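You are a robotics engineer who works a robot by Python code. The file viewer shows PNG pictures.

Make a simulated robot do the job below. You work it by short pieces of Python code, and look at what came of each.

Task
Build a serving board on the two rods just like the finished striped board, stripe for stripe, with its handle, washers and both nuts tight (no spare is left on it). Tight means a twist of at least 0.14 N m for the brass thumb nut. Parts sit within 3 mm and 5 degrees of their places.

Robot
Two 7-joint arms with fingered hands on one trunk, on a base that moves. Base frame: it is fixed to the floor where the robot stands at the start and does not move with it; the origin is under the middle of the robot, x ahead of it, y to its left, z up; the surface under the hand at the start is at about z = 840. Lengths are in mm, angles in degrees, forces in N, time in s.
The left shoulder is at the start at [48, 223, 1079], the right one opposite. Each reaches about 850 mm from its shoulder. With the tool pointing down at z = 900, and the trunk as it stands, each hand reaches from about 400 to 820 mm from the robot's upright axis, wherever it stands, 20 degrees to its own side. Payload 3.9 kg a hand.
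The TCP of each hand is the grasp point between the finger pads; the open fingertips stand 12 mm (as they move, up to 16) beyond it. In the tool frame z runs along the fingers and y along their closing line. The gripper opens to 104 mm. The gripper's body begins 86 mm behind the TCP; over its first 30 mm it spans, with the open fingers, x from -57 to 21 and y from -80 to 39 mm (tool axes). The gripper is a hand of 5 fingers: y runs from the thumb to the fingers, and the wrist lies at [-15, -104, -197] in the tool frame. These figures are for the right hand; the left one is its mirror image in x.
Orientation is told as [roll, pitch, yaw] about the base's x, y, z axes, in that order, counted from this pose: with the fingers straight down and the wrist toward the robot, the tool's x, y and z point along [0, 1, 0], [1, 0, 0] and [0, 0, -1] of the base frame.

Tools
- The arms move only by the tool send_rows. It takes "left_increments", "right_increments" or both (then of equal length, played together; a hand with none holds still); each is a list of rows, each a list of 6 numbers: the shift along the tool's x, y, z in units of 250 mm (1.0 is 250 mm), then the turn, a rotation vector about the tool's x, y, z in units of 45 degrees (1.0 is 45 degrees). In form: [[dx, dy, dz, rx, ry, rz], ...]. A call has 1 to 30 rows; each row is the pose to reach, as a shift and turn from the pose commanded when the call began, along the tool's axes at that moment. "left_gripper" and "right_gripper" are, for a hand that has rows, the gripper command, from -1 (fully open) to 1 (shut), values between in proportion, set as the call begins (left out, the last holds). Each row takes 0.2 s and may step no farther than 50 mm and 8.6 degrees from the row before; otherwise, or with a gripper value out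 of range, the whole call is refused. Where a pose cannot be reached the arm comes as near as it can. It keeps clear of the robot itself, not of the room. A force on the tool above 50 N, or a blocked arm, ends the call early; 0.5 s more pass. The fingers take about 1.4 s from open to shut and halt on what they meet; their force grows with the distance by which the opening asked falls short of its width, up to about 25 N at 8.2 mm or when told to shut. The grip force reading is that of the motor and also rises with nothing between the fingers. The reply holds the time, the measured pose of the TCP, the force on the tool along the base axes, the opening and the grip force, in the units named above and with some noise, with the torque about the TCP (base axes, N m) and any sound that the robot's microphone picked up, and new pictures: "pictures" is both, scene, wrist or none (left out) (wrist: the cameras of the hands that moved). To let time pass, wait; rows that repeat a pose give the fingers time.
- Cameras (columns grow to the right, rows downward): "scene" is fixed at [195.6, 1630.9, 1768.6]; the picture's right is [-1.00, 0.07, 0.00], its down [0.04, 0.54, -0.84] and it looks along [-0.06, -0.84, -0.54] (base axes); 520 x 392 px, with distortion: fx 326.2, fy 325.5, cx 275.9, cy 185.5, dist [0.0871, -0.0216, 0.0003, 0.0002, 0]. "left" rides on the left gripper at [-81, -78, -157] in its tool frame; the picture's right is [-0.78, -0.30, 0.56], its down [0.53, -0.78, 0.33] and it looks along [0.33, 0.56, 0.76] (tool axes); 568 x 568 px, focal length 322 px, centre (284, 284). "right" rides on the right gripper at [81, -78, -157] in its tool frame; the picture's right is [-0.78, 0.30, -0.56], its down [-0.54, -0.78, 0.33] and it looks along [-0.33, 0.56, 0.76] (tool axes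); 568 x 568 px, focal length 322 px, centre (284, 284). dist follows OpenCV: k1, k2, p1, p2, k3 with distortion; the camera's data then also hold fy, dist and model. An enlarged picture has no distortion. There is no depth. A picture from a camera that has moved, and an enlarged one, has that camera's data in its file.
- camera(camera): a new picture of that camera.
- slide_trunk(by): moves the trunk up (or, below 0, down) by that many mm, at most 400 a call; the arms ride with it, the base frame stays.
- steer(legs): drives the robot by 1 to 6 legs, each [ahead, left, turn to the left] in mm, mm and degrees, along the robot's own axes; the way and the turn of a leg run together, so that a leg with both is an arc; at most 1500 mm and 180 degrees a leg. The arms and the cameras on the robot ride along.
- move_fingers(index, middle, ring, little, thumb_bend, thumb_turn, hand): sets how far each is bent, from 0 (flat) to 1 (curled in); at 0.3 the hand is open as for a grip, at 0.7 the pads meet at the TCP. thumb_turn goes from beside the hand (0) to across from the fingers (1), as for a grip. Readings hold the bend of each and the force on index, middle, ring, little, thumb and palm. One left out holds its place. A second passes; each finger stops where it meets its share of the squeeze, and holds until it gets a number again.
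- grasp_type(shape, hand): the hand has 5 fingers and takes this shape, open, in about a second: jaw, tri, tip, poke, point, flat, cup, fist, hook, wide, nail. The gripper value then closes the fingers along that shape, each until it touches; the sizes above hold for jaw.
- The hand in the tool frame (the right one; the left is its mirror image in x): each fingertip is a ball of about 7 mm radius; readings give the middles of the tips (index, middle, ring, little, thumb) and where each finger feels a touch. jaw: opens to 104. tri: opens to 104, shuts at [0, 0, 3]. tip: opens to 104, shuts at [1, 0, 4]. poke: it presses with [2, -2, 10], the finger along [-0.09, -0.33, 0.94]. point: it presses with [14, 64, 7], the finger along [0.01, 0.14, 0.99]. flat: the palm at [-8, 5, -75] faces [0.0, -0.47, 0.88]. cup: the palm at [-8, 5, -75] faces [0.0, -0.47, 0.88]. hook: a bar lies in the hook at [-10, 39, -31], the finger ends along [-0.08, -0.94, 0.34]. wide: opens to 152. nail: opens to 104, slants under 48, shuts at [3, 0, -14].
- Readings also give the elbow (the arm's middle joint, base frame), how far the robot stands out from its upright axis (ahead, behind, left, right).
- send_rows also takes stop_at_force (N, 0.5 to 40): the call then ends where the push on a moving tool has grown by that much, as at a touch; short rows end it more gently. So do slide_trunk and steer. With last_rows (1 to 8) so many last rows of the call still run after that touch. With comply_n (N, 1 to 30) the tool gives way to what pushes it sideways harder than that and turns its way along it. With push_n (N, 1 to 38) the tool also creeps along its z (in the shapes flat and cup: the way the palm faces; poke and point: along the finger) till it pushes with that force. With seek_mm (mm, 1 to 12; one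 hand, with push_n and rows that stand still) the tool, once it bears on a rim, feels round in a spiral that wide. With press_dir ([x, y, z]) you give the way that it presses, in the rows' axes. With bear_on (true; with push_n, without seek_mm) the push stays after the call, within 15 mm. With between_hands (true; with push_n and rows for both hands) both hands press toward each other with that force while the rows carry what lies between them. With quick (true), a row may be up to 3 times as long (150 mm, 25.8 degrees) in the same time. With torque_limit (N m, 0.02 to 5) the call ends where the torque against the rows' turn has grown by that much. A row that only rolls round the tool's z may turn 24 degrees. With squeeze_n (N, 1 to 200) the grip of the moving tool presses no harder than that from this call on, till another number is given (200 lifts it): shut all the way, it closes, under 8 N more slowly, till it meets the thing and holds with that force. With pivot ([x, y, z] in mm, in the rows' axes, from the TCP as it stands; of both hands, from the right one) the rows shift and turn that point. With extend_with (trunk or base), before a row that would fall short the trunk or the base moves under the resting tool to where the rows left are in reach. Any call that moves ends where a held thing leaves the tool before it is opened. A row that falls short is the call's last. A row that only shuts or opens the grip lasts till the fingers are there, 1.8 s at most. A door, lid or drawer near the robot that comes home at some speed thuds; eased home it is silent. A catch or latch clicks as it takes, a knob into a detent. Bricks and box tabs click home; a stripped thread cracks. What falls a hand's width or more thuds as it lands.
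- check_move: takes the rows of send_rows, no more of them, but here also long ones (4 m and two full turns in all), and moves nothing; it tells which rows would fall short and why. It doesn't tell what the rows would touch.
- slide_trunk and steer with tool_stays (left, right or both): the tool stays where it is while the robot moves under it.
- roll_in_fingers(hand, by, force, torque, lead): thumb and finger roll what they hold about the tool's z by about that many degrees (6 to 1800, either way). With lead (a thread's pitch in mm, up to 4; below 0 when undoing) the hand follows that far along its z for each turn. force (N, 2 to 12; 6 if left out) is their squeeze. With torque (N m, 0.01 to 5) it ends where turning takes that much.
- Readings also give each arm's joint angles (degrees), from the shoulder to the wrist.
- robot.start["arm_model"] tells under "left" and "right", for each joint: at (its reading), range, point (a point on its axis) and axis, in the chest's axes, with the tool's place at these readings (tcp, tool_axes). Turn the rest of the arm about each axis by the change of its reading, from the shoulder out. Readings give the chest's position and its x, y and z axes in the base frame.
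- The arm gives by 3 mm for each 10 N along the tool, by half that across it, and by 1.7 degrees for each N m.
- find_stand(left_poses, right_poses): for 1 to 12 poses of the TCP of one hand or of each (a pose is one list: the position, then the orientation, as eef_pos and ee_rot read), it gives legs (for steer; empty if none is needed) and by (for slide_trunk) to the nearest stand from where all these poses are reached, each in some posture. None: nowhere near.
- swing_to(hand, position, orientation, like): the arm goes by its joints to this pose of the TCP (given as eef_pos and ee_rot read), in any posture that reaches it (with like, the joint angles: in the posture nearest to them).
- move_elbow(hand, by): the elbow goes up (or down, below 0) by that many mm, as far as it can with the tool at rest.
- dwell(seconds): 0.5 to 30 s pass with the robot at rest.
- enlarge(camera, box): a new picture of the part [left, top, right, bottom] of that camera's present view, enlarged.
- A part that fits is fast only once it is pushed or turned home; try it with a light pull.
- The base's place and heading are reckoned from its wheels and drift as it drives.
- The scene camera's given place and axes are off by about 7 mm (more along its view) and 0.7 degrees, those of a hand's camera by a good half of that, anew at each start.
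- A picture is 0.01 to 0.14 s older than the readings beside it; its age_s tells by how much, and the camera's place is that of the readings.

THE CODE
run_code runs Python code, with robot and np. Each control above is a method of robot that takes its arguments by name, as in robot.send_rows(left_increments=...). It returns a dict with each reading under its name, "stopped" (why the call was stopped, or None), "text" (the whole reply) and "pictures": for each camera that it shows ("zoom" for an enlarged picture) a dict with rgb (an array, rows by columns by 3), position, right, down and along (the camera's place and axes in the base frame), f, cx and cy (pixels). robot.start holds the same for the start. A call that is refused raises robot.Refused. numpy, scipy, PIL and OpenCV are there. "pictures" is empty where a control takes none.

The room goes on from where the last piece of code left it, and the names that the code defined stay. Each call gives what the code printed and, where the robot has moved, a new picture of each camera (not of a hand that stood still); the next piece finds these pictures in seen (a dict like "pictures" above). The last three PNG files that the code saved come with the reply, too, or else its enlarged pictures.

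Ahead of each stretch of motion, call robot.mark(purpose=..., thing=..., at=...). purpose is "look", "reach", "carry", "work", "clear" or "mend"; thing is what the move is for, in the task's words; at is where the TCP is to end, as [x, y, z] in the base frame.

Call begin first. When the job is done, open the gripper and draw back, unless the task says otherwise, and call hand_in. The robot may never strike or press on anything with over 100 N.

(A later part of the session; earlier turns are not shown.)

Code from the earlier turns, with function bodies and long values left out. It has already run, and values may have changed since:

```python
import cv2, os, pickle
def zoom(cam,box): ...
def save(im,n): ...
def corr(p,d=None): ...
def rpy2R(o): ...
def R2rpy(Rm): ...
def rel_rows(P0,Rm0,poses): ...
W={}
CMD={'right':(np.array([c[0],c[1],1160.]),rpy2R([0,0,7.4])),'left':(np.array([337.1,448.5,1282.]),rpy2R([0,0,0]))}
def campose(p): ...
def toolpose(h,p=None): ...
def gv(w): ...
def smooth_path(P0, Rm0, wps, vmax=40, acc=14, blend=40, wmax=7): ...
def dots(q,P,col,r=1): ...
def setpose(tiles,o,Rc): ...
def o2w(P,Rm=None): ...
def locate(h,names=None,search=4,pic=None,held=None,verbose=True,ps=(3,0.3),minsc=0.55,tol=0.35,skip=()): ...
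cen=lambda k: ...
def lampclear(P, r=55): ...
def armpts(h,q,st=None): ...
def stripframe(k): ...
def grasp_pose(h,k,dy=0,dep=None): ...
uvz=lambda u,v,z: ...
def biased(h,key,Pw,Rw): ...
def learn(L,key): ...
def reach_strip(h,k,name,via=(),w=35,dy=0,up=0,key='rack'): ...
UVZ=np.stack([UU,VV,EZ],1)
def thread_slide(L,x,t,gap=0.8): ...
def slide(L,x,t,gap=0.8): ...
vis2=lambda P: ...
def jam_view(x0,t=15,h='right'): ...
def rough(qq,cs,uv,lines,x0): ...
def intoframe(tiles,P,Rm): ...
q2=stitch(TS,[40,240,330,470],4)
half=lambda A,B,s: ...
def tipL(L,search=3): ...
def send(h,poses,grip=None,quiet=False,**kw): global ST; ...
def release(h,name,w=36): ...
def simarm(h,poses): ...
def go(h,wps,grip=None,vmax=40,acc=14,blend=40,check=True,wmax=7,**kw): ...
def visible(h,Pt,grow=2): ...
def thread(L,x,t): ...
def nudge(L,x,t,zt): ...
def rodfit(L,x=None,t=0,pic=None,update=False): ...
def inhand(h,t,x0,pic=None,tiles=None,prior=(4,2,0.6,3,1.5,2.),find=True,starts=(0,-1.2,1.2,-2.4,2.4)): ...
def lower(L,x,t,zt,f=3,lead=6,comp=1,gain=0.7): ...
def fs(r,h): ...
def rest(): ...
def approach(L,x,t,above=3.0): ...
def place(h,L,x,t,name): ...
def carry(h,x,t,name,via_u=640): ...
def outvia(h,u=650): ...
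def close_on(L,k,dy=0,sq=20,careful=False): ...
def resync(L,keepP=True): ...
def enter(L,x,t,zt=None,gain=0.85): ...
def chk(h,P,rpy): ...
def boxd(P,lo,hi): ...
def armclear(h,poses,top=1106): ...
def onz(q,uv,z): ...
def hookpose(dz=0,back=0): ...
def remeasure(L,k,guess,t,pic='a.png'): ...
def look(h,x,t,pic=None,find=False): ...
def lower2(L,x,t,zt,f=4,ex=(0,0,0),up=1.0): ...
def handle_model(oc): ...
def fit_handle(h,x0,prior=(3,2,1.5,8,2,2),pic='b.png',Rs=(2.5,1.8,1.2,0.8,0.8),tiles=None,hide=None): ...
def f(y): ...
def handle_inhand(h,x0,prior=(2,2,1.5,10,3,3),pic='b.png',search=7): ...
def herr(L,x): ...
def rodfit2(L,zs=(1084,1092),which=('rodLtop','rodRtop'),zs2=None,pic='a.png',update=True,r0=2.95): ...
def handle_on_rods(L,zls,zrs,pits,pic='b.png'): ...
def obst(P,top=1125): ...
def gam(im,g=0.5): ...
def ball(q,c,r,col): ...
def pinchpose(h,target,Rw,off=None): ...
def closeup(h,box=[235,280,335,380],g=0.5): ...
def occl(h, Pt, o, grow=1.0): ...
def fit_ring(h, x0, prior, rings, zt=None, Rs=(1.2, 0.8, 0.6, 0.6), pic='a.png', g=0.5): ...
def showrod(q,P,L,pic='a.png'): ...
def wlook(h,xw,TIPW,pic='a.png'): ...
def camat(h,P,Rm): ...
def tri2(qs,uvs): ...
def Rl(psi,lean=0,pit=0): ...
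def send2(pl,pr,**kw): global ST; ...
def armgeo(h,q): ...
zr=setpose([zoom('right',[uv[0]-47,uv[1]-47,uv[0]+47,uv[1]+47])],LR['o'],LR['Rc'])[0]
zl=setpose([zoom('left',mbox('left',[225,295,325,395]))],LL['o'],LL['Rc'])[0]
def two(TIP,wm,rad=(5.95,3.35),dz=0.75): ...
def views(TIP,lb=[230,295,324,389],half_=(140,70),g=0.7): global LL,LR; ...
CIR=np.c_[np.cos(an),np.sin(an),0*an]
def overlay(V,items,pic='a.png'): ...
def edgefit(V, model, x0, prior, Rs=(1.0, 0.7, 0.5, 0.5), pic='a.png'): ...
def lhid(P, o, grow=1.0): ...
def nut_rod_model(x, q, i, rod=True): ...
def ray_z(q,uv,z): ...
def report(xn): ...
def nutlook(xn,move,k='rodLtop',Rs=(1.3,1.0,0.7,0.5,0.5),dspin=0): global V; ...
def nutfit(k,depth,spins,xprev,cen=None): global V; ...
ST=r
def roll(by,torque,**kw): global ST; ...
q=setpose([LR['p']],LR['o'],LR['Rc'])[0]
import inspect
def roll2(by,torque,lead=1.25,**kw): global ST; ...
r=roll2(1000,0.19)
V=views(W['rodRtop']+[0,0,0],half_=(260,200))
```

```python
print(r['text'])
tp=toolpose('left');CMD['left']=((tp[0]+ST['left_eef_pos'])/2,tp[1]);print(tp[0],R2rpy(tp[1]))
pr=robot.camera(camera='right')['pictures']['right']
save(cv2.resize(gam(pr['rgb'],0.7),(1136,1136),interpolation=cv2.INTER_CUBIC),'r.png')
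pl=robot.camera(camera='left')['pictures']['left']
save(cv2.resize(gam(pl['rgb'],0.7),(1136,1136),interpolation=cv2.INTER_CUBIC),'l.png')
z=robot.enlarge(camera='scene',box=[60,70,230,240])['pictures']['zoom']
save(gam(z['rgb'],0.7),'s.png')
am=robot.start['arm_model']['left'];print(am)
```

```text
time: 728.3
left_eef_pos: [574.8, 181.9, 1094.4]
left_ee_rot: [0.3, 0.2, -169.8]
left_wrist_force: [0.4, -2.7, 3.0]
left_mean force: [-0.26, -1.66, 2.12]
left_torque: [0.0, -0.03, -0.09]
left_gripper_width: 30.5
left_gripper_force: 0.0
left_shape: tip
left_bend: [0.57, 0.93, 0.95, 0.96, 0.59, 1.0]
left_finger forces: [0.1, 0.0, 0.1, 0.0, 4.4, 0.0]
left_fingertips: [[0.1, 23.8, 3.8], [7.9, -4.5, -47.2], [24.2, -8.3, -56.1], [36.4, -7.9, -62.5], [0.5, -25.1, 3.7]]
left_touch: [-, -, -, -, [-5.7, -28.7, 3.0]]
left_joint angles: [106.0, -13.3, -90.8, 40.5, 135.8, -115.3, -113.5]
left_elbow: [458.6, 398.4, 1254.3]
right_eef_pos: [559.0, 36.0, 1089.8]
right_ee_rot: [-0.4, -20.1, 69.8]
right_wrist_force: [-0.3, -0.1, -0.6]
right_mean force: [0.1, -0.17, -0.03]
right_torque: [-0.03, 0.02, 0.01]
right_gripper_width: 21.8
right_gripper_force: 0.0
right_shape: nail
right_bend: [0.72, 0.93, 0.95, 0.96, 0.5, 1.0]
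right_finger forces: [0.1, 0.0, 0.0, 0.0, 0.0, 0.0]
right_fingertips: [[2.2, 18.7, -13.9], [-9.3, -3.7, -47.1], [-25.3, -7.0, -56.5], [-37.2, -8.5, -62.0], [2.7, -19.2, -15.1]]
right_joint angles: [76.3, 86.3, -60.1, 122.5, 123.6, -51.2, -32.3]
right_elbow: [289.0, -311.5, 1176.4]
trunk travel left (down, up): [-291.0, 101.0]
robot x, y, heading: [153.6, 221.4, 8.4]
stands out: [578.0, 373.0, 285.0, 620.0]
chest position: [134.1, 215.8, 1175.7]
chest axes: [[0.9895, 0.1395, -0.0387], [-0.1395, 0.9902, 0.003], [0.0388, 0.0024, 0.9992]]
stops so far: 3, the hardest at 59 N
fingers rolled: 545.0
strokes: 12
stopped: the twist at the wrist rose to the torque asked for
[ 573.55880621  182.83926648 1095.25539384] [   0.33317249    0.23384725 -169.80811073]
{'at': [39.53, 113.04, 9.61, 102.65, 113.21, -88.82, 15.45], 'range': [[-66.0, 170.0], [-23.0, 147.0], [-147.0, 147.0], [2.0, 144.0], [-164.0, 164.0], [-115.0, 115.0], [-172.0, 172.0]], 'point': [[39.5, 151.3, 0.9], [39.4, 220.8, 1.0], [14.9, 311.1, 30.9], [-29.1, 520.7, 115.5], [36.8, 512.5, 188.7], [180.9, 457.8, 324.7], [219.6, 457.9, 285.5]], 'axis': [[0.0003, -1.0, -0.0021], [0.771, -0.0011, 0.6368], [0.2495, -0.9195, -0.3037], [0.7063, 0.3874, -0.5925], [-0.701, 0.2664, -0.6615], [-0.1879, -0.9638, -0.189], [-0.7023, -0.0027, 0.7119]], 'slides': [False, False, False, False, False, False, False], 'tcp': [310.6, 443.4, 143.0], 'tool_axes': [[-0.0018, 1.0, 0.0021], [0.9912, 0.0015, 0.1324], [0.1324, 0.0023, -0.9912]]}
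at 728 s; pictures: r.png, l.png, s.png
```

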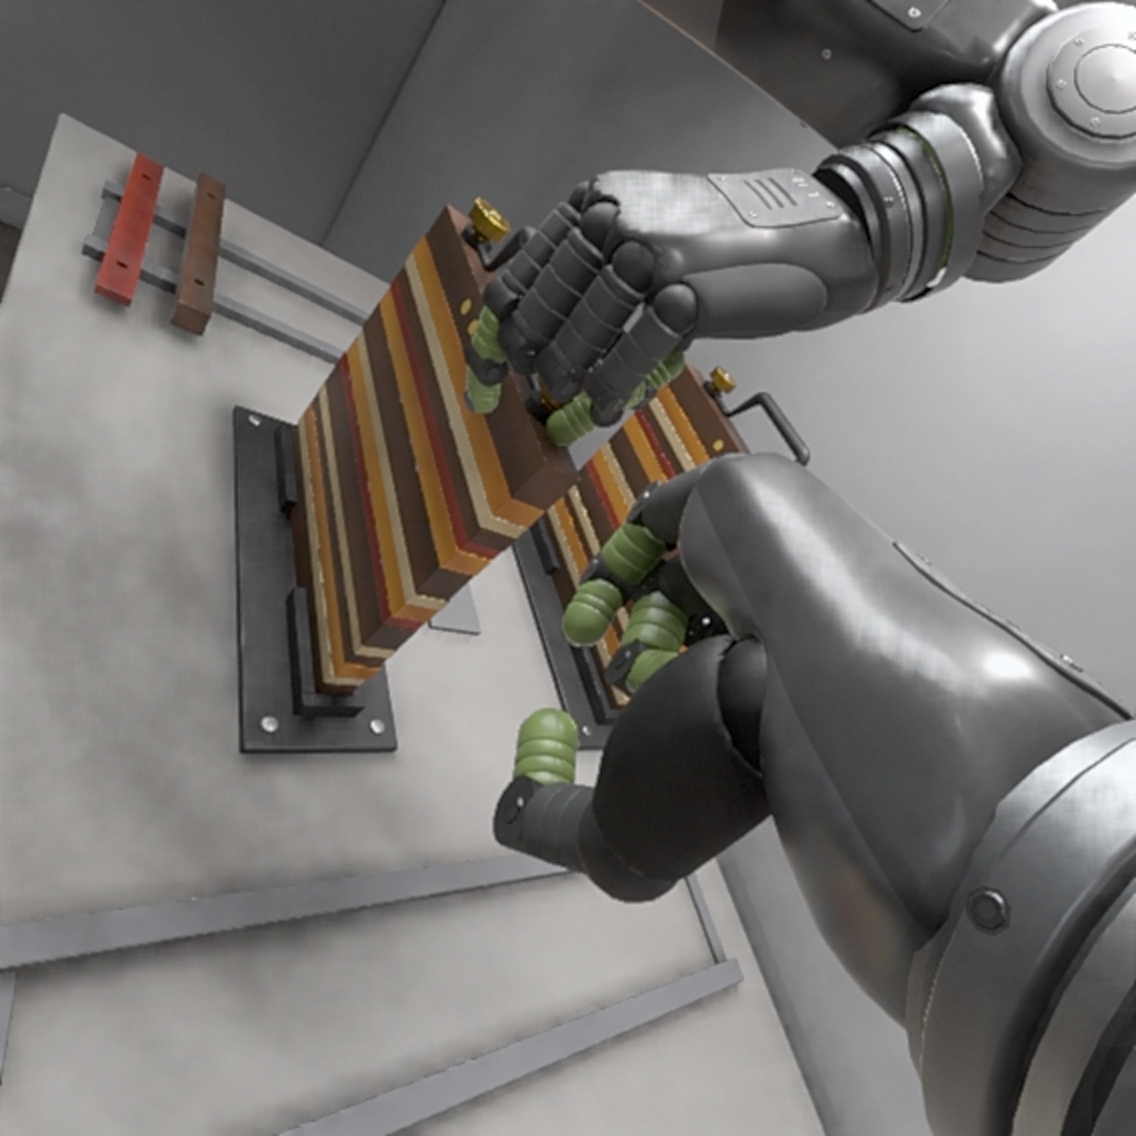

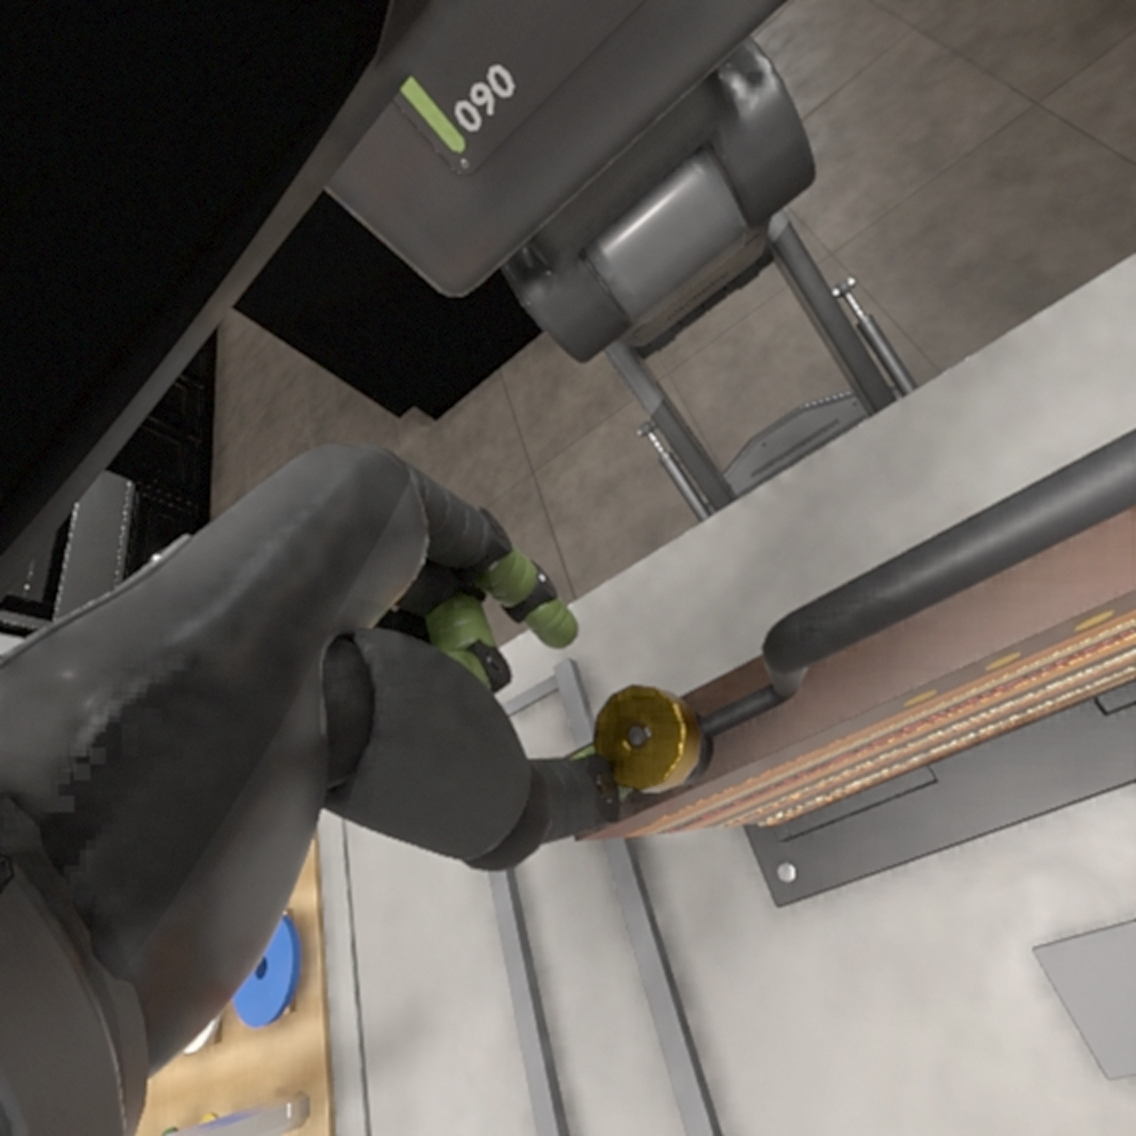

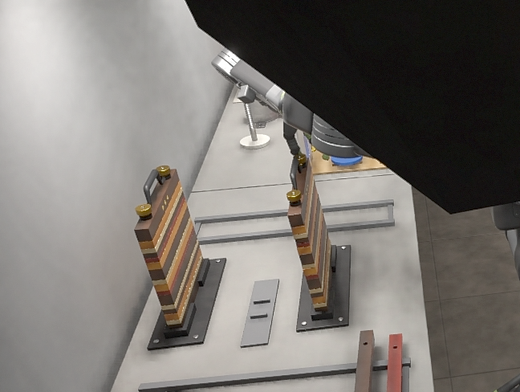

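```python
LR=locate('right')
try: LL=locate('left')
except Exception as e: print('left locate',e)
pl=robot.camera(camera='left')['pictures']['left']
o0,Rc0=o2w(*campose(corr(pl)));ql=setpose([pl],o0,Rc0)[0]
print('left tool world',o2w(*toolpose('left',pl))[0])
def onz(q,uv,z):
    d=q['along']+q['right']*(uv[0]-q['cx'])/q['f']+q['down']*(uv[1]-q['cy'])/q['f'];return q['position']+d*(z-q['position'][2])/d[2]
zl=setpose([zoom('left',[272,320,366,414])],o0,Rc0)[0]
save(gam(zl['rgb'],0.7),'zl.png')
zr=setpose([zoom('right',[200,65,294,159])],LR['o'],LR['Rc'])[0]
zr2=setpose([zoom('right',[225,155,319,249])],LR['o'],LR['Rc'])[0]
q=dict(zr);q['rgb']=gam(zr['rgb'],0.7).copy();dots(q,W['rodLtop']+12.5*CIR,(0,255,255),1)
q2=dict(zr2);q2['rgb']=gam(zr2['rgb'],0.7).copy();dots(q2,W['rodRtop']+12.5*CIR,(0,255,255),1)
save(np.hstack([q['rgb'],q2['rgb']]),'zr.png')
print(onz(ql,(319,367.5),1104),onz(ql,(319,367.5),1104)@UVZ)
```

```text
right located: tool [ 558.89   35.7  1089.29] [ -0.4  -20.09  69.92] shift [-0.84 -2.34  0.23] [ 0.04  0.03 -0.06] n 6 sd [0.54 0.17 0.46 0.04 0.06 0.03] rms 0.05 out [('screwNL', 0.5)]
left located: tool [ 570.81  182.05 1095.06] [   0.33    0.23 -169.81] shift [-2.55  0.82 -0.2 ] [ 0.    0.01 -0.  ] n 1 sd [0.6  1.05 2.89 0.08 0.08 0.08] rms 0.0 out []
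Traceback (most recent call last):
  File "code196", line 5, in <module>
    o0,Rc0=o2w(*campose(corr(pl)));ql=setpose([pl],o0,Rc0)[0]
                        ~~~~^^^^
  File "code6", line 7, in corr
    d=CAL[p['cam']] if d is None else d
          ~^^^^^^^
KeyError: 'cam'
at 728 s; pictures: 2799_zoom.png, 2801_zoom.png, 2802_zoom.png
```

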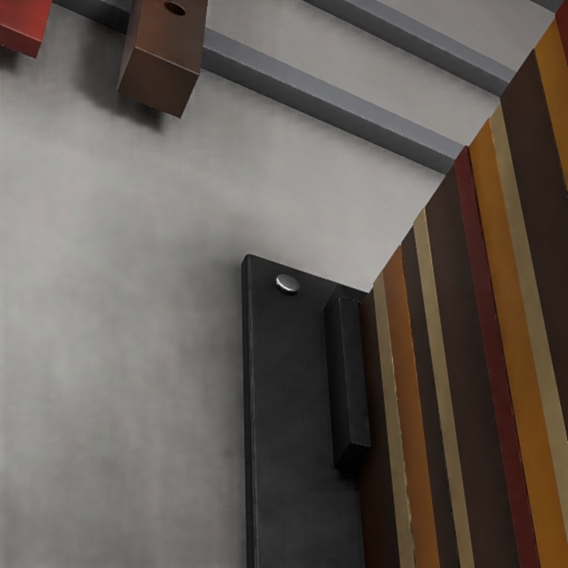

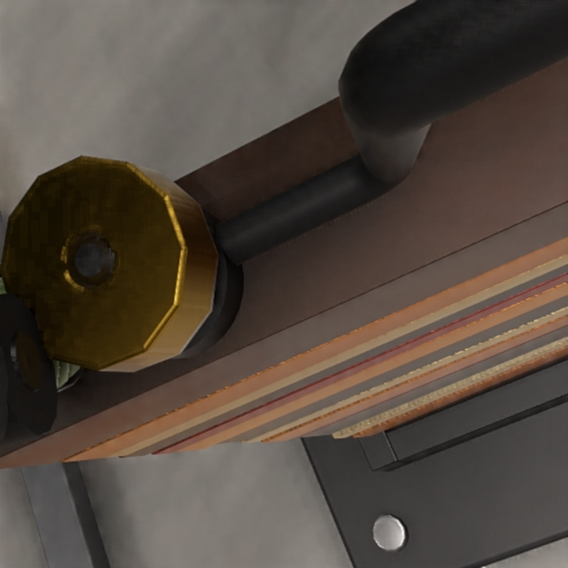

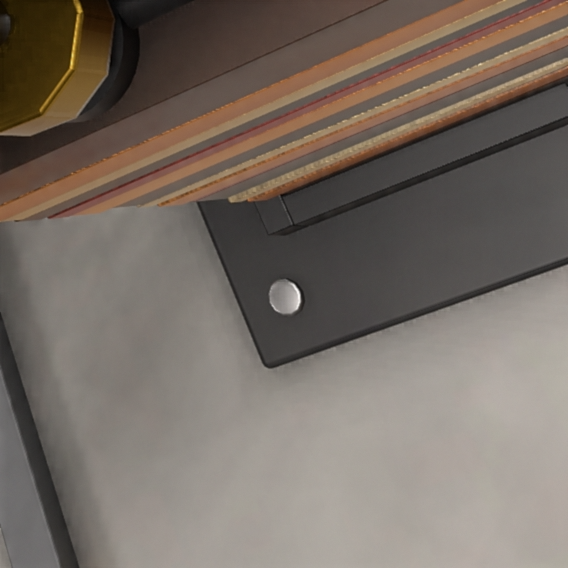

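```python
def onz(q,uv,z):
    d=q['along']+q['right']*(uv[0]-q['cx'])/q['f']+q['down']*(uv[1]-q['cy'])/q['f'];return q['position']+d*(z-q['position'][2])/d[2]
ql=setpose([LL['p']],LL['o'],LL['Rc'])[0]
zl=setpose([zoom('left',[272,320,366,414])],LL['o'],LL['Rc'])[0]
q0=dict(zl);q0['rgb']=gam(zl['rgb'],0.7).copy();dots(q0,W['rodRtop']+12.5*CIR,(0,255,255),1)
save(q0['rgb'],'zl.png')
zr=setpose([zoom('right',[200,65,294,159])],LR['o'],LR['Rc'])[0]
zr2=setpose([zoom('right',[225,155,319,249])],LR['o'],LR['Rc'])[0]
q=dict(zr);q['rgb']=gam(zr['rgb'],0.7).copy();dots(q,W['rodLtop']+12.5*CIR,(0,255,255),1)
q2=dict(zr2);q2['rgb']=gam(zr2['rgb'],0.7).copy();dots(q2,W['rodRtop']+12.5*CIR,(0,255,255),1)
save(np.hstack([q['rgb'],q2['rgb']]),'zr.png')
print(onz(ql,(319,367.5),1104),onz(ql,(319,367.5),1104)@UVZ)
```

```text
[ 593.72301709  204.68227628 1104.        ] [ 616.22017182  121.13857803 1104.        ]
at 728 s; pictures: zl.png, zr.png
```

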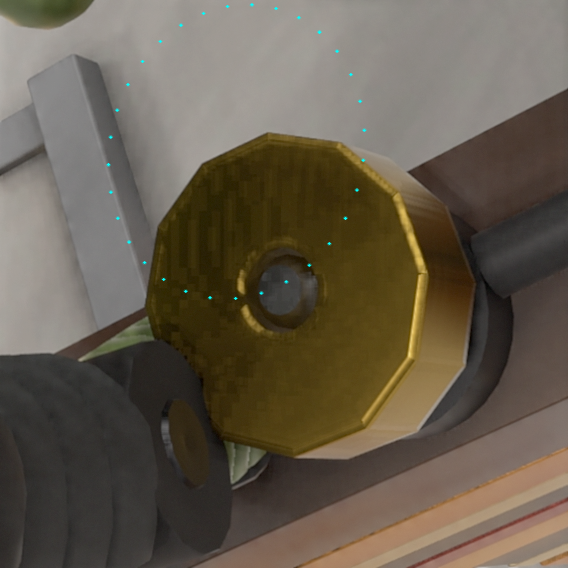

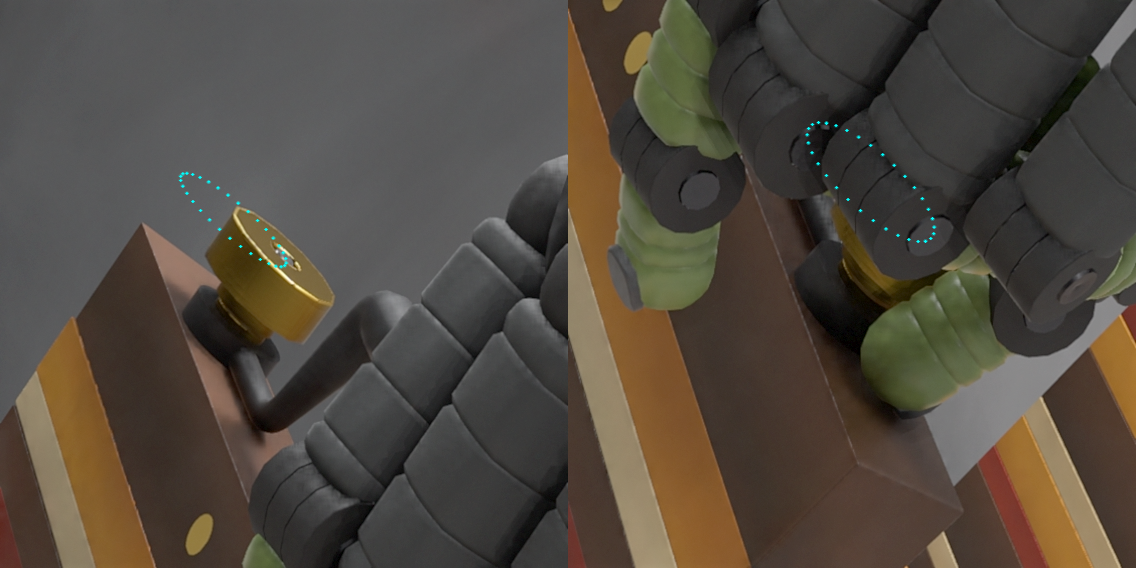

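```python
P0,R0=CMD['left'];print(P0,R2rpy(R0))
print(robot.check_move(left_increments=[[0,0,0,0,0,0]])['text'])
for d in ([-11,0,0],[-11,-4,0],[-11,-4,30],[-11,-4,60],[0,0,30],[10,20,50]):
    P=P0+UVZ@np.array(d,float)
    print(d,chk('left',P,R2rpy(R0))[:300])
    o=simarm('left',[(P,R0)]);print('   ',o[0][0].round(1),round(o[0][1],2),o[0][2].round(),round(o[0][3]))
```

```text
[ 574.17940311  182.36963324 1094.82769692] [0. 0. 0.]
every row is in reach
left fingertips at the last pose, as now bent (base frame): [[551.0, 179.0, 1090.0], [580.0, 177.0, 1141.0], [587.0, 161.0, 1150.0], [589.0, 150.0, 1156.0], [598.0, 188.0, 1091.0]]
[-11, 0, 0] every row is in reach
left fingertips at the last pose, as now bent (base frame): [[540.0, 178.0, 1090.0], [569.0, 175.0, 1141.0], [576.0, 159.0, 1150.0], [578.0, 148.0, 1156.0], [588.0, 186.0, 1091.0]]
    [ 115.2  -10.6 -109.1   49.9  154.  -105.  -118. ] 5.61 [ 446.  403. 1294.] 200
[-11, -4, 0] every row is in reach
left fingertips at the last pose, as now bent (base frame): [[541.0, 174.0, 1090.0], [570.0, 171.0, 1141.0], [577.0, 155.0, 1150.0], [579.0, 144.0, 1156.0], [588.0, 182.0, 1091.0]]
    [ 115.5  -13.  -110.1   47.6  154.  -105.  -118.3] 10.38 [ 445.  389. 1294.] 200
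[-11, -4, 30] every row is in reach
left fingertips at the last pose, as now bent (base frame): [[541.0, 174.0, 1120.0], [570.0, 171.0, 1171.0], [577.0, 155.0, 1180.0], [579.0, 145.0, 1186.0], [588.0, 182.0, 1121.0]]
    [ 118.5  -13.  -108.6   47.8  154.  -105.  -116.5] 21.92 [ 438.  388. 1309.] 200
[-11, -4, 60] left hand would fall short: row 1 (row 1: joint 5, 6 at its end (1 is at the shoulder); short by 5.0 mm and 0.0 degrees; the last pose is in reach with the trunk moved by 50.0 mm; with extend_with the robot looks for a place from which the rows are in reach)
left fingertips at the last pose, as now 
    [ 121.4  -13.  -107.    47.6  154.  -105.  -114.9] 33.66 [ 430.  387. 1324.] 200
[0, 0, 30] every row is in reach
left fingertips at the last pose, as now bent (base frame): [[551.0, 179.0, 1120.0], [580.0, 177.0, 1171.0], [587.0, 161.0, 1180.0], [589.0, 150.0, 1186.0], [599.0, 188.0, 1121.0]]
    [ 118.6  -13.  -109.9   46.5  154.  -105.  -118.2] 25.19 [ 438.  388. 1309.] 200
[10, 20, 50] left hand would fall short: row 1 (row 1: joint 5, 6 at its end (1 is at the shoulder); short by 8.0 mm and 0.0 degrees; the last pose is in reach with the trunk moved by 50.0 mm; with extend_with the robot looks for a place from which the rows are in reach)
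left fingertips at the last pose, as now 
    [ 119.9   -5.6 -107.4   52.2  154.  -105.  -118. ] 25.13 [ 437.  429. 1321.] 200
at 728 s; pictures: scene
```

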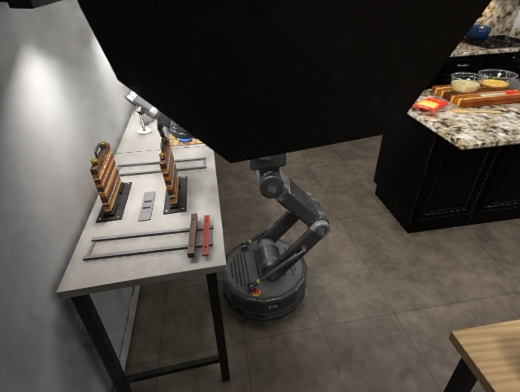

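```python
R0=np.array([[0,1,0],[1,0,0],[0,0,-1.]]).T
print(R2rpy(CMD['left'][1]),R2rpy(CMD['right'][1]))
import types
used=set()
for n_,f_ in list(globals().items()):
    if isinstance(f_,types.FunctionType):
        st_=[f_.__code__]
        while st_:
            c_=st_.pop();st_+=[k_ for k_ in c_.co_consts if isinstance(k_,types.CodeType)]
            import dis
            for ins in dis.get_instructions(c_):
                if ins.opname=='LOAD_GLOBAL' and ins.argval in('P0','q','q0','q2','pl','pr','z','f','r','o','d','P','am','tp','zl','zr','ql','zr2','R0'):used.add((n_,ins.argval))
print(sorted(used))
```

```text
[   0.33317249    0.23384725 -169.80811073] [ -0. -20.  70.]
[('R2rpy', 'R0'), ('rpy2R', 'R0')]
at 728 s; pictures: none, as the robot has not moved
```

```python
Pa,Ra=CMD['left']
dU=lambda *a:UVZ@np.array(a,float)
poses=[(Pa+dU(*d_),Ra) for d_ in [(-1,0,0),(-3,0,0),(-5.5,0,0),(-8,0,0),(-10,-0.3,0),(-11.3,-1,0.3),(-12,-2.5,1),(-12,-4.5,2.5),(-12,-6,6),(-12,-6,12)]]
print(robot.check_move(left_increments=rel_rows(Pa,Ra,poses))['text'])
robot.mark(purpose='mend',thing='board leaning in its cradle, thumb on the right nut',at=[float(v) for v in poses[-1][0]])
send('left',poses,stop_at_force=8)
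print(ST['left_finger forces'],ST['left_touch'] if 'left_touch' in ST else None)
LR=locate('right')
zr=setpose([zoom('right',[200,65,294,159])],LR['o'],LR['Rc'])[0]
zr2=setpose([zoom('right',[225,155,319,249])],LR['o'],LR['Rc'])[0]
q=dict(zr);q['rgb']=gam(zr['rgb'],0.7).copy();dots(q,W['rodLtop']+12.5*CIR,(0,255,255),1)
q2=dict(zr2);q2['rgb']=gam(zr2['rgb'],0.7).copy();dots(q2,W['rodRtop']+12.5*CIR,(0,255,255),1)
save(np.hstack([q['rgb'],q2['rgb']]),'zr.png')
```

```text
every row is in reach
left fingertips at the last pose, as now bent (base frame): [[540.0, 172.0, 1102.0], [569.0, 169.0, 1153.0], [576.0, 153.0, 1162.0], [578.0, 142.0, 1168.0], [587.0, 180.0, 1103.0]]
t 730.9 left [563.3, 176.1, 1106.2] [0.3, 0.0, -169.6] F [0.0, 0.5, 0.1] T [-0.01, -0.02, 0.03] w 33.5 q [107, -13, -89, 43, 136, -115, -110] | cmd [ 563.1  174.8 1106.8] [   0.3    0.2 -169.8]
[0.1, 0.0, 0.1, 0.0, 0.0, 0.0] None
right located: tool [ 559.03   36.02 1089.42] [ -0.42 -20.07  69.94] shift [-0.9  -2.39  0.29] [ 0.04  0.02 -0.05] n 6 sd [0.55 0.18 0.46 0.04 0.06 0.03] rms 0.06 out [('screwNL', 0.5)]
at 731 s; pictures: scene, left, zr.png
```

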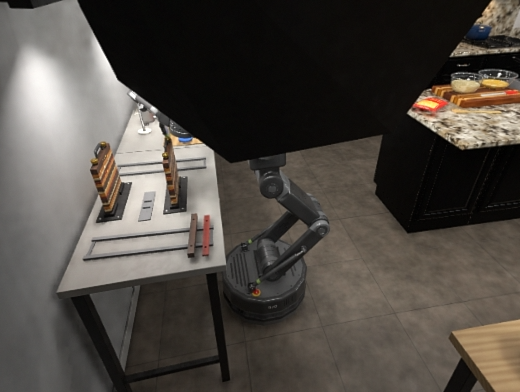

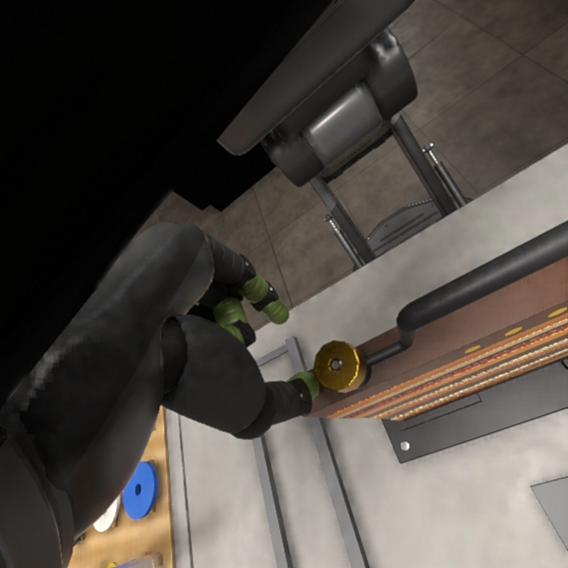

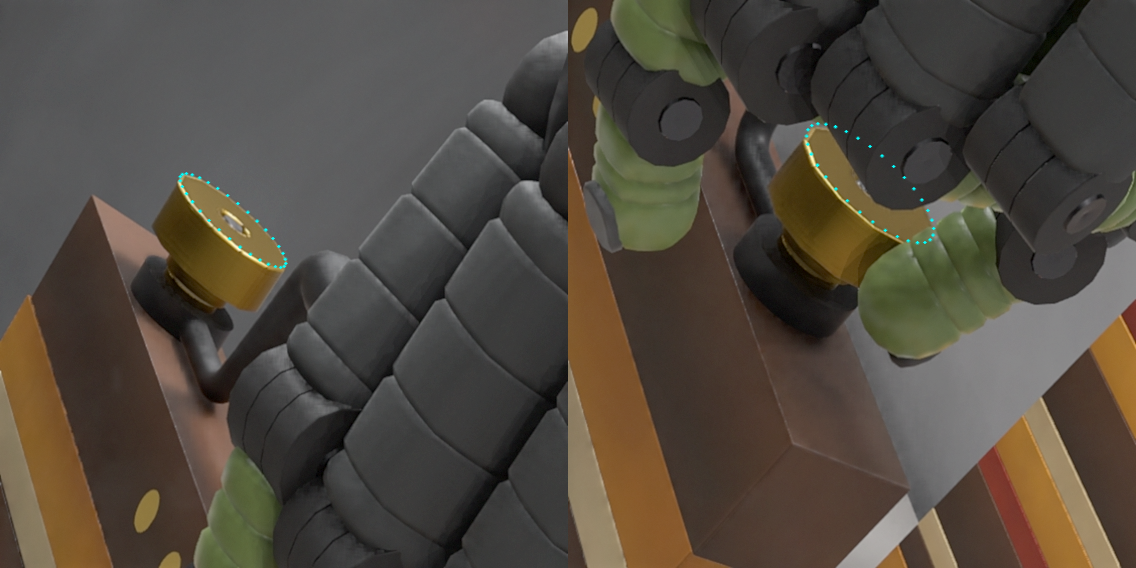

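```python
Y=lambda y:rpy2R([0,0,y])
wps=[([564,175,1128],Y(-166)),([569,180,1149],Y(-138)),([583,197,1150],Y(-55)),([584.3,202,1138],Y(-14)),([584.3,202,1120],Y(0))]
poses=smooth_path(*CMD['left'],wps,40,16,25,7.6);print(len(poses))
print(robot.check_move(left_increments=rel_rows(*CMD['left'],poses))['text'])
np.set_printoptions(linewidth=200,suppress=True)
print(armclear('left',poses,1125).round(0)[::2])
print(np.array([np.r_[p_,R2rpy(r_)[2]] for p_,r_ in poses]).round(1))
```

```text
25
every row is in reach
left fingertips at the last pose, as now bent (base frame): [[609.0, 203.0, 1115.0], [581.0, 211.0, 1166.0], [577.0, 228.0, 1175.0], [577.0, 239.0, 1181.0], [560.0, 202.0, 1116.0]]
[[  16.  200.  184.  197.  153.  493.  324. 1303.  117.  -13. -108.   48.  154. -105. -115.]
 [   0.  200.  189.  220.  169.  500.  347. 1300.  116.   -9. -102.   47.  154. -105. -103.]
 [   0.  194.  197.  229.  179.  502.  380. 1309.  117.   -3. -101.   54.  154.  -96.  -89.]
 [   0.  162.  206.  229.  181.  500.  413. 1319.  119.    3. -101.   63.  154.  -84.  -77.]
 [   0.  135.  216.  225.  184.  491.  442. 1333.  122.    8. -104.   72.  154.  -72.  -64.]
 [   0.  116.  222.  223.  190.  477.  463. 1353.  126.   11. -108.   79.  153.  -61.  -51.]
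 [   0.  109.  222.  222.  196.  457.  473. 1378.  132.   13. -114.   87.  151.  -50.  -37.]
 [   0.  117.  222.  222.  202.  430.  469. 1408.  140.   12. -121.   92.  150.  -40.  -21.]
 [   0.  143.  223.  223.  205.  396.  447. 1441.  148.    8. -129.   97.  151.  -32.   -5.]
 [   0.  189.  223.  223.  202.  357.  406. 1467.  157.    1. -137.  101.  153.  -25.   11.]
 [   0.  200.  224.  224.  196.  341.  385. 1473.  160.   -3. -137.  102.  139.  -27.   40.]
 [   8.  200.  213.  213.  181.  340.  360. 1470.  160.   -7. -137.  101.  132.  -32.   61.]
 [   0.  200.  211.  211.  172.  339.  352. 1469.  160.   -9. -135.  102.  124.  -36.   76.]]
[[ 563.5  174.9 1116.3 -168.1]
 [ 564.5  175.5 1129.9 -163.5]
 [ 565.8  176.8 1135.5 -156. ]
 [ 567.1  178.1 1141.1 -148.5]
 [ 568.5  179.5 1146.6 -141. ]
 [ 569.7  180.9 1149.  -133.6]
 [ 571.   182.4 1149.1 -126.1]
 [ 572.3  184.  1149.2 -118.6]
 [ 573.5  185.5 1149.3 -111.2]
 [ 574.8  187.  1149.4 -103.7]
 [ 576.   188.6 1149.5  -96.2]
 [ 577.3  190.1 1149.6  -88.7]
 [ 578.6  191.6 1149.7  -81.3]
 [ 579.8  193.1 1149.8  -73.8]
 [ 581.1  194.7 1149.9  -66.3]
 [ 582.3  196.2 1149.9  -58.9]
 [ 583.1  197.4 1148.9  -51.4]
 [ 583.4  198.4 1146.8  -43.9]
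 [ 583.6  199.3 1144.6  -36.5]
 [ 583.8  200.2 1142.4  -29. ]
 [ 584.1  201.1 1140.2  -21.5]
 [ 584.3  201.9 1136.9  -14. ]
 [ 584.3  202.  1128.5   -6.6]
 [ 584.3  202.  1122.3   -1.8]
 [ 584.3  202.  1120.     0. ]]
at 731 s; pictures: scene
```

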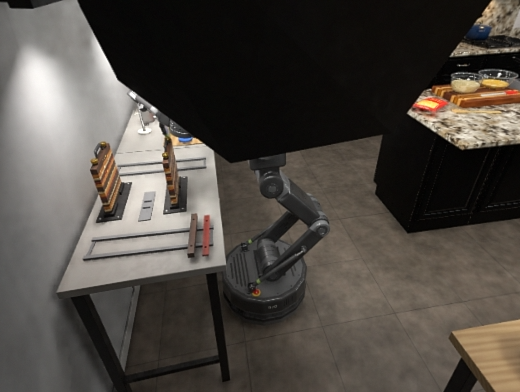

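```python
robot.mark(purpose='mend',thing='brass thumb nut on the right rod',at=[584.3,202,1120])
send('left',poses,gv(35))
print(ST['left_elbow'],ST['left_fingertips'])
V=views(W['rodRtop']+[0,0,0],half_=(260,200))
overlay(V,[(W['rodRtop'],12.5,(0,255,255))])
print(LL['P'],R2rpy(LL['R']),LL['R'].T@(W['rodRtop']-LL['P']))
```

```text
t 737.1 left [583.9, 202.9, 1119.0] [-0.3, 0.1, 0.2] F [-0.1, 0.1, 0.3] T [0.01, -0.02, -0.03] w 34.4 q [142, 4, -116, 102, 99, -58, 87] | cmd [ 584.3  202.  1120. ] [0. 0. 0.]
[357.7, 479.2, 1422.5] [[0.6, 24.7, 4.2], [7.9, -4.5, -47.2], [24.2, -8.3, -56.1], [36.4, -7.9, -62.5], [0.1, -24.3, 3.3]]
[ 585.32212114  201.91691449 1118.3895952 ] [-0.17154484  0.15673025  0.1265531 ] [ 0.90051525 -4.03764373 13.96908064]
at 737 s; pictures: scene, left, a.png
```

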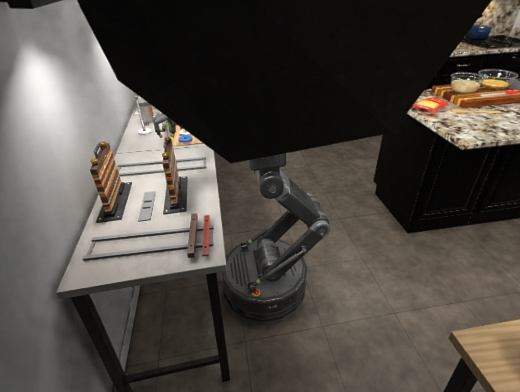

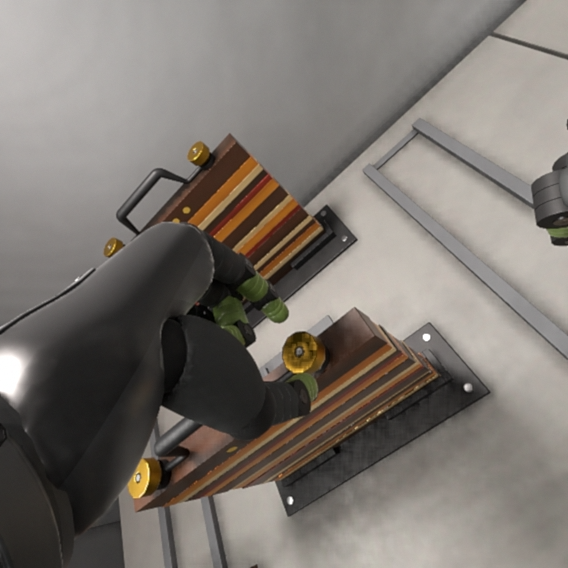

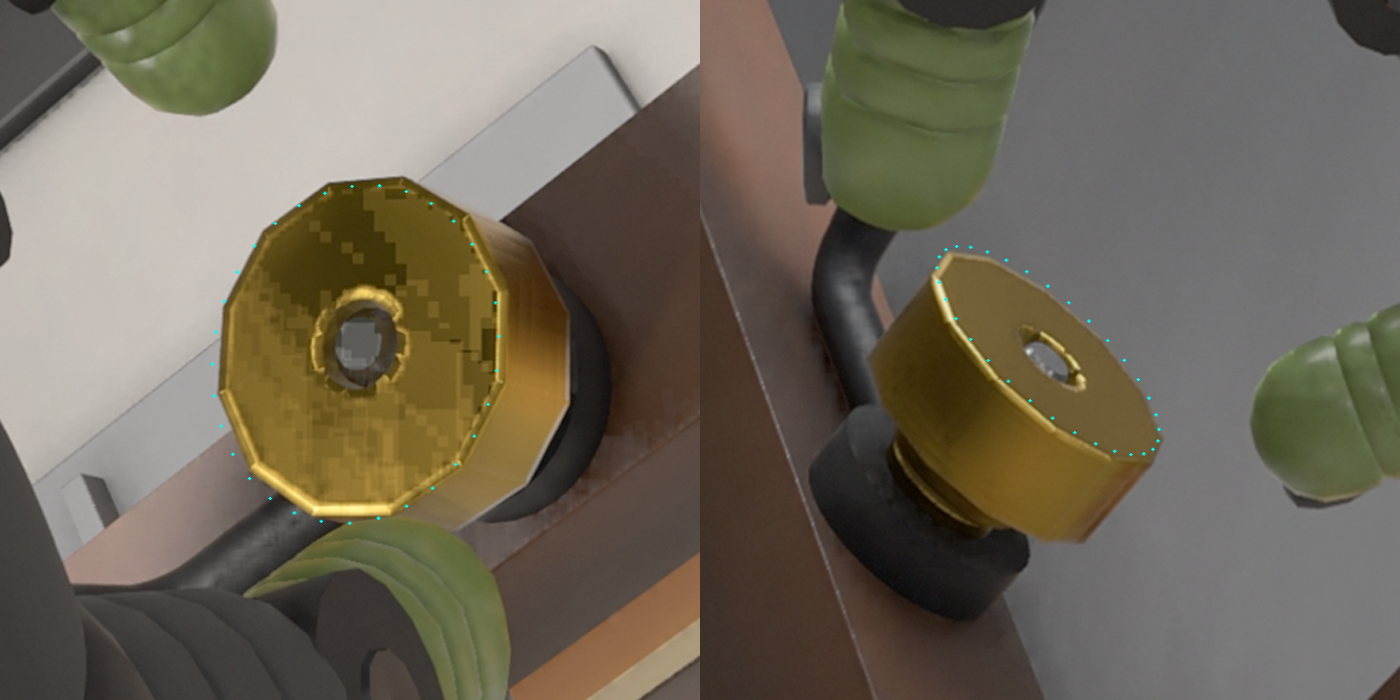

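```python
def spin(q,pts,z=1103.8):
    Q=np.array([onz(q,p_,z) for p_ in pts]);c=Q.mean(0);a=np.arctan2(Q[:,1]-c[1],Q[:,0]-c[0])
    return c.round(2),round(float(np.degrees(np.angle(np.exp(12j*a).mean()))/12),1),np.linalg.norm(Q-c,axis=1).mean().round(2)
print(spin(V[0],[(405,178),(330,184),(467,218),(502,293),(501,381),(457,465),(390,513),(315,512),(255,468),(220,390),(225,302),(265,229)]))
Pc,Rc_=CMD['left'];tg=Pc+[-1.3,0.3,-14.8]
robot.mark(purpose='reach',thing='brass thumb nut on the right rod',at=[float(v) for v in tg])
poses=[(Pc+np.array([-1.3,0.3,0])*min(1,s*2)+[0,0,-14.8*s],Rc_) for s in (0.15,0.45,0.75,0.93,1)]
send('left',poses,stop_at_force=4)
if ST['stopped'] is None:
    send('left',[CMD['left']],1,squeeze_n=18)
print(ST['left_finger forces'],ST.get('left_touch'),ST['left_fingertips'])
V=views(W['rodRtop']+[0,0,0],half_=(260,200))
overlay(V,[(W['rodRtop']-[0,0,0.6],12.5,(0,255,255))])
print(LL['P'],R2rpy(LL['R']),LL['R'].T@(W['rodRtop']-LL['P']))
```

```text
(array([ 581.78,  202.24, 1103.8 ]), -10.4, np.float64(12.68))
t 738.4 left [581.8, 202.7, 1103.8] [-0.3, 0.1, 0.2] F [0.5, 0.4, 0.6] T [-0.01, -0.02, 0.0] w 34.4 q [142, 3, -117, 103, 97, -57, 89] | cmd [ 583.   202.3 1105.2] [0. 0. 0.]
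t 740.0 left [582.5, 198.1, 1104.8] [-0.2, 0.0, -0.1] F [2.0, -6.0, 0.9] T [-0.03, 0.02, -0.1] w 17.7 q [142, 3, -117, 103, 97, -57, 89] | cmd [ 583.   202.3 1105.2] [0. 0. 0.]
[20.1, 0.1, 0.0, 0.0, 15.1, 0.0] [[1.7, 10.3, 2.9], None, None, None, [4.3, -12.4, 2.0]] [[-1.6, 12.5, 3.2], [7.6, -3.4, -52.8], [25.1, -7.2, -61.0], [36.9, -7.0, -65.9], [3.5, -17.3, 2.3]]
[ 583.64353005  197.38246291 1104.99826009] [-0.5030925   0.03985386 -0.29740416] [ 5.3764151  -2.42666154  0.52378263]
at 740 s; pictures: scene, left, a.png
```

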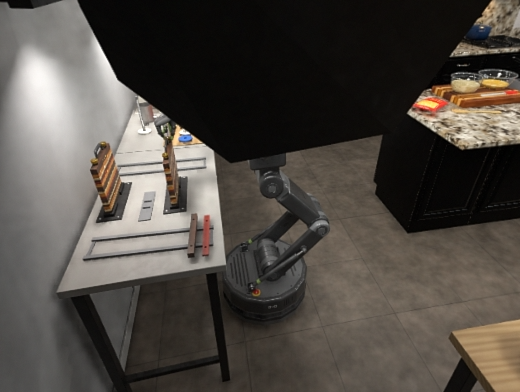

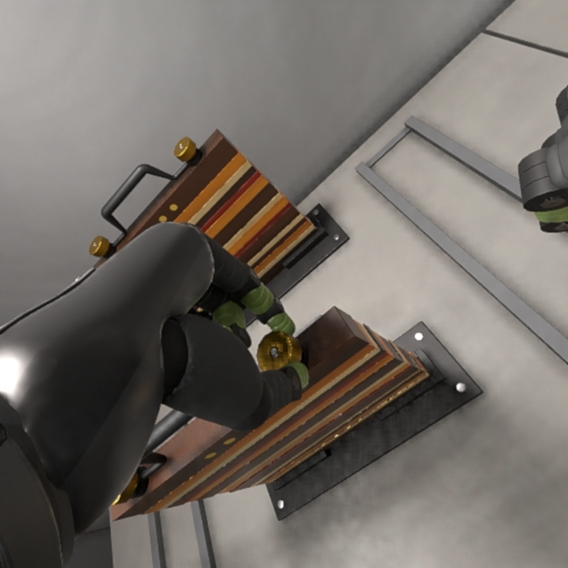

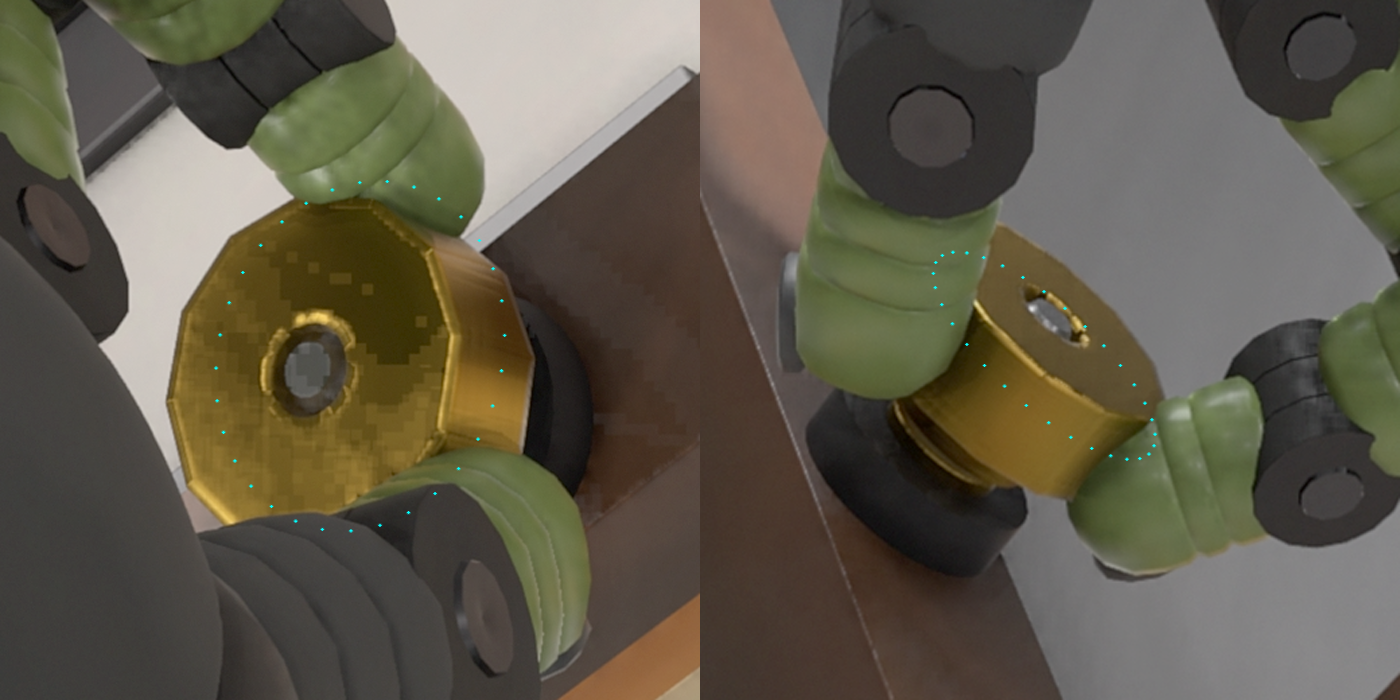

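```python
Pc,Rc_=CMD['left']
robot.mark(purpose='mend',thing='brass thumb nut on the right rod',at=[float(v) for v in Pc+[0,0,21]])
send('left',[(Pc,Rc_)],gv(36),squeeze_n=8)
print(ST['left_finger forces'],ST['left_fingertips'])
if max(ST['left_finger forces'])<1:
    send('left',[(Pc+[0,0,z_],Rc_) for z_ in (4,12,18,21)])
    ST=robot.grasp_type(shape='tri',hand='left');print(ST['left_fingertips'],ST['left_bend'],ST['left_wrist_force'],ST['left_gripper_width'],ST['stopped'])
V=views(W['rodRtop']+[0,0,0],half_=(260,200))
overlay(V,[(W['rodRtop']-[0,0,0.6],12.5,(0,255,255))])
print(LL['P'],R2rpy(LL['R']),LL['R'].T@(W['rodRtop']-LL['P']))
```

```text
t 742.5 left [582.8, 198.2, 1105.4] [-0.5, -0.1, -0.6] F [-0.1, -0.4, -0.2] T [0.03, 0.0, -0.01] w 40.3 q [141, 3, -116, 103, 97, -57, 89] | cmd [ 583.   202.3 1105.2] [0. 0. 0.]
[0.0, 0.1, 0.0, 0.0, 0.0, 0.1] [[-0.3, 26.4, 3.9], [9.7, -4.3, -48.0], [24.9, -6.7, -55.7], [35.9, -7.8, -62.4], [1.0, -25.2, 2.2]]
t 743.7 left [583.8, 201.7, 1124.9] [0.1, 0.0, 0.0] F [0.1, 0.2, 0.3] T [-0.01, 0.02, 0.04] w 40.3 q [142, 4, -115, 101, 99, -59, 86] | cmd [ 583.   202.3 1126.2] [0. 0. 0.]
[[-8.7, 58.1, 3.5], [9.9, 51.7, 3.9], [24.9, -6.7, -55.7], [35.9, -7.8, -62.4], [-0.2, -57.5, 2.2]] [0.31, 0.36, 0.95, 0.96, 0.35, 0.98] [-0.2, -0.3, 0.2] 92.0 None
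[ 584.8661895   201.42012607 1124.39821465] [ 0.04918374  0.13701558 -0.06972168] [ 1.32491317 -3.57567427 19.97898915]
at 745 s; pictures: scene, left, a.png
```

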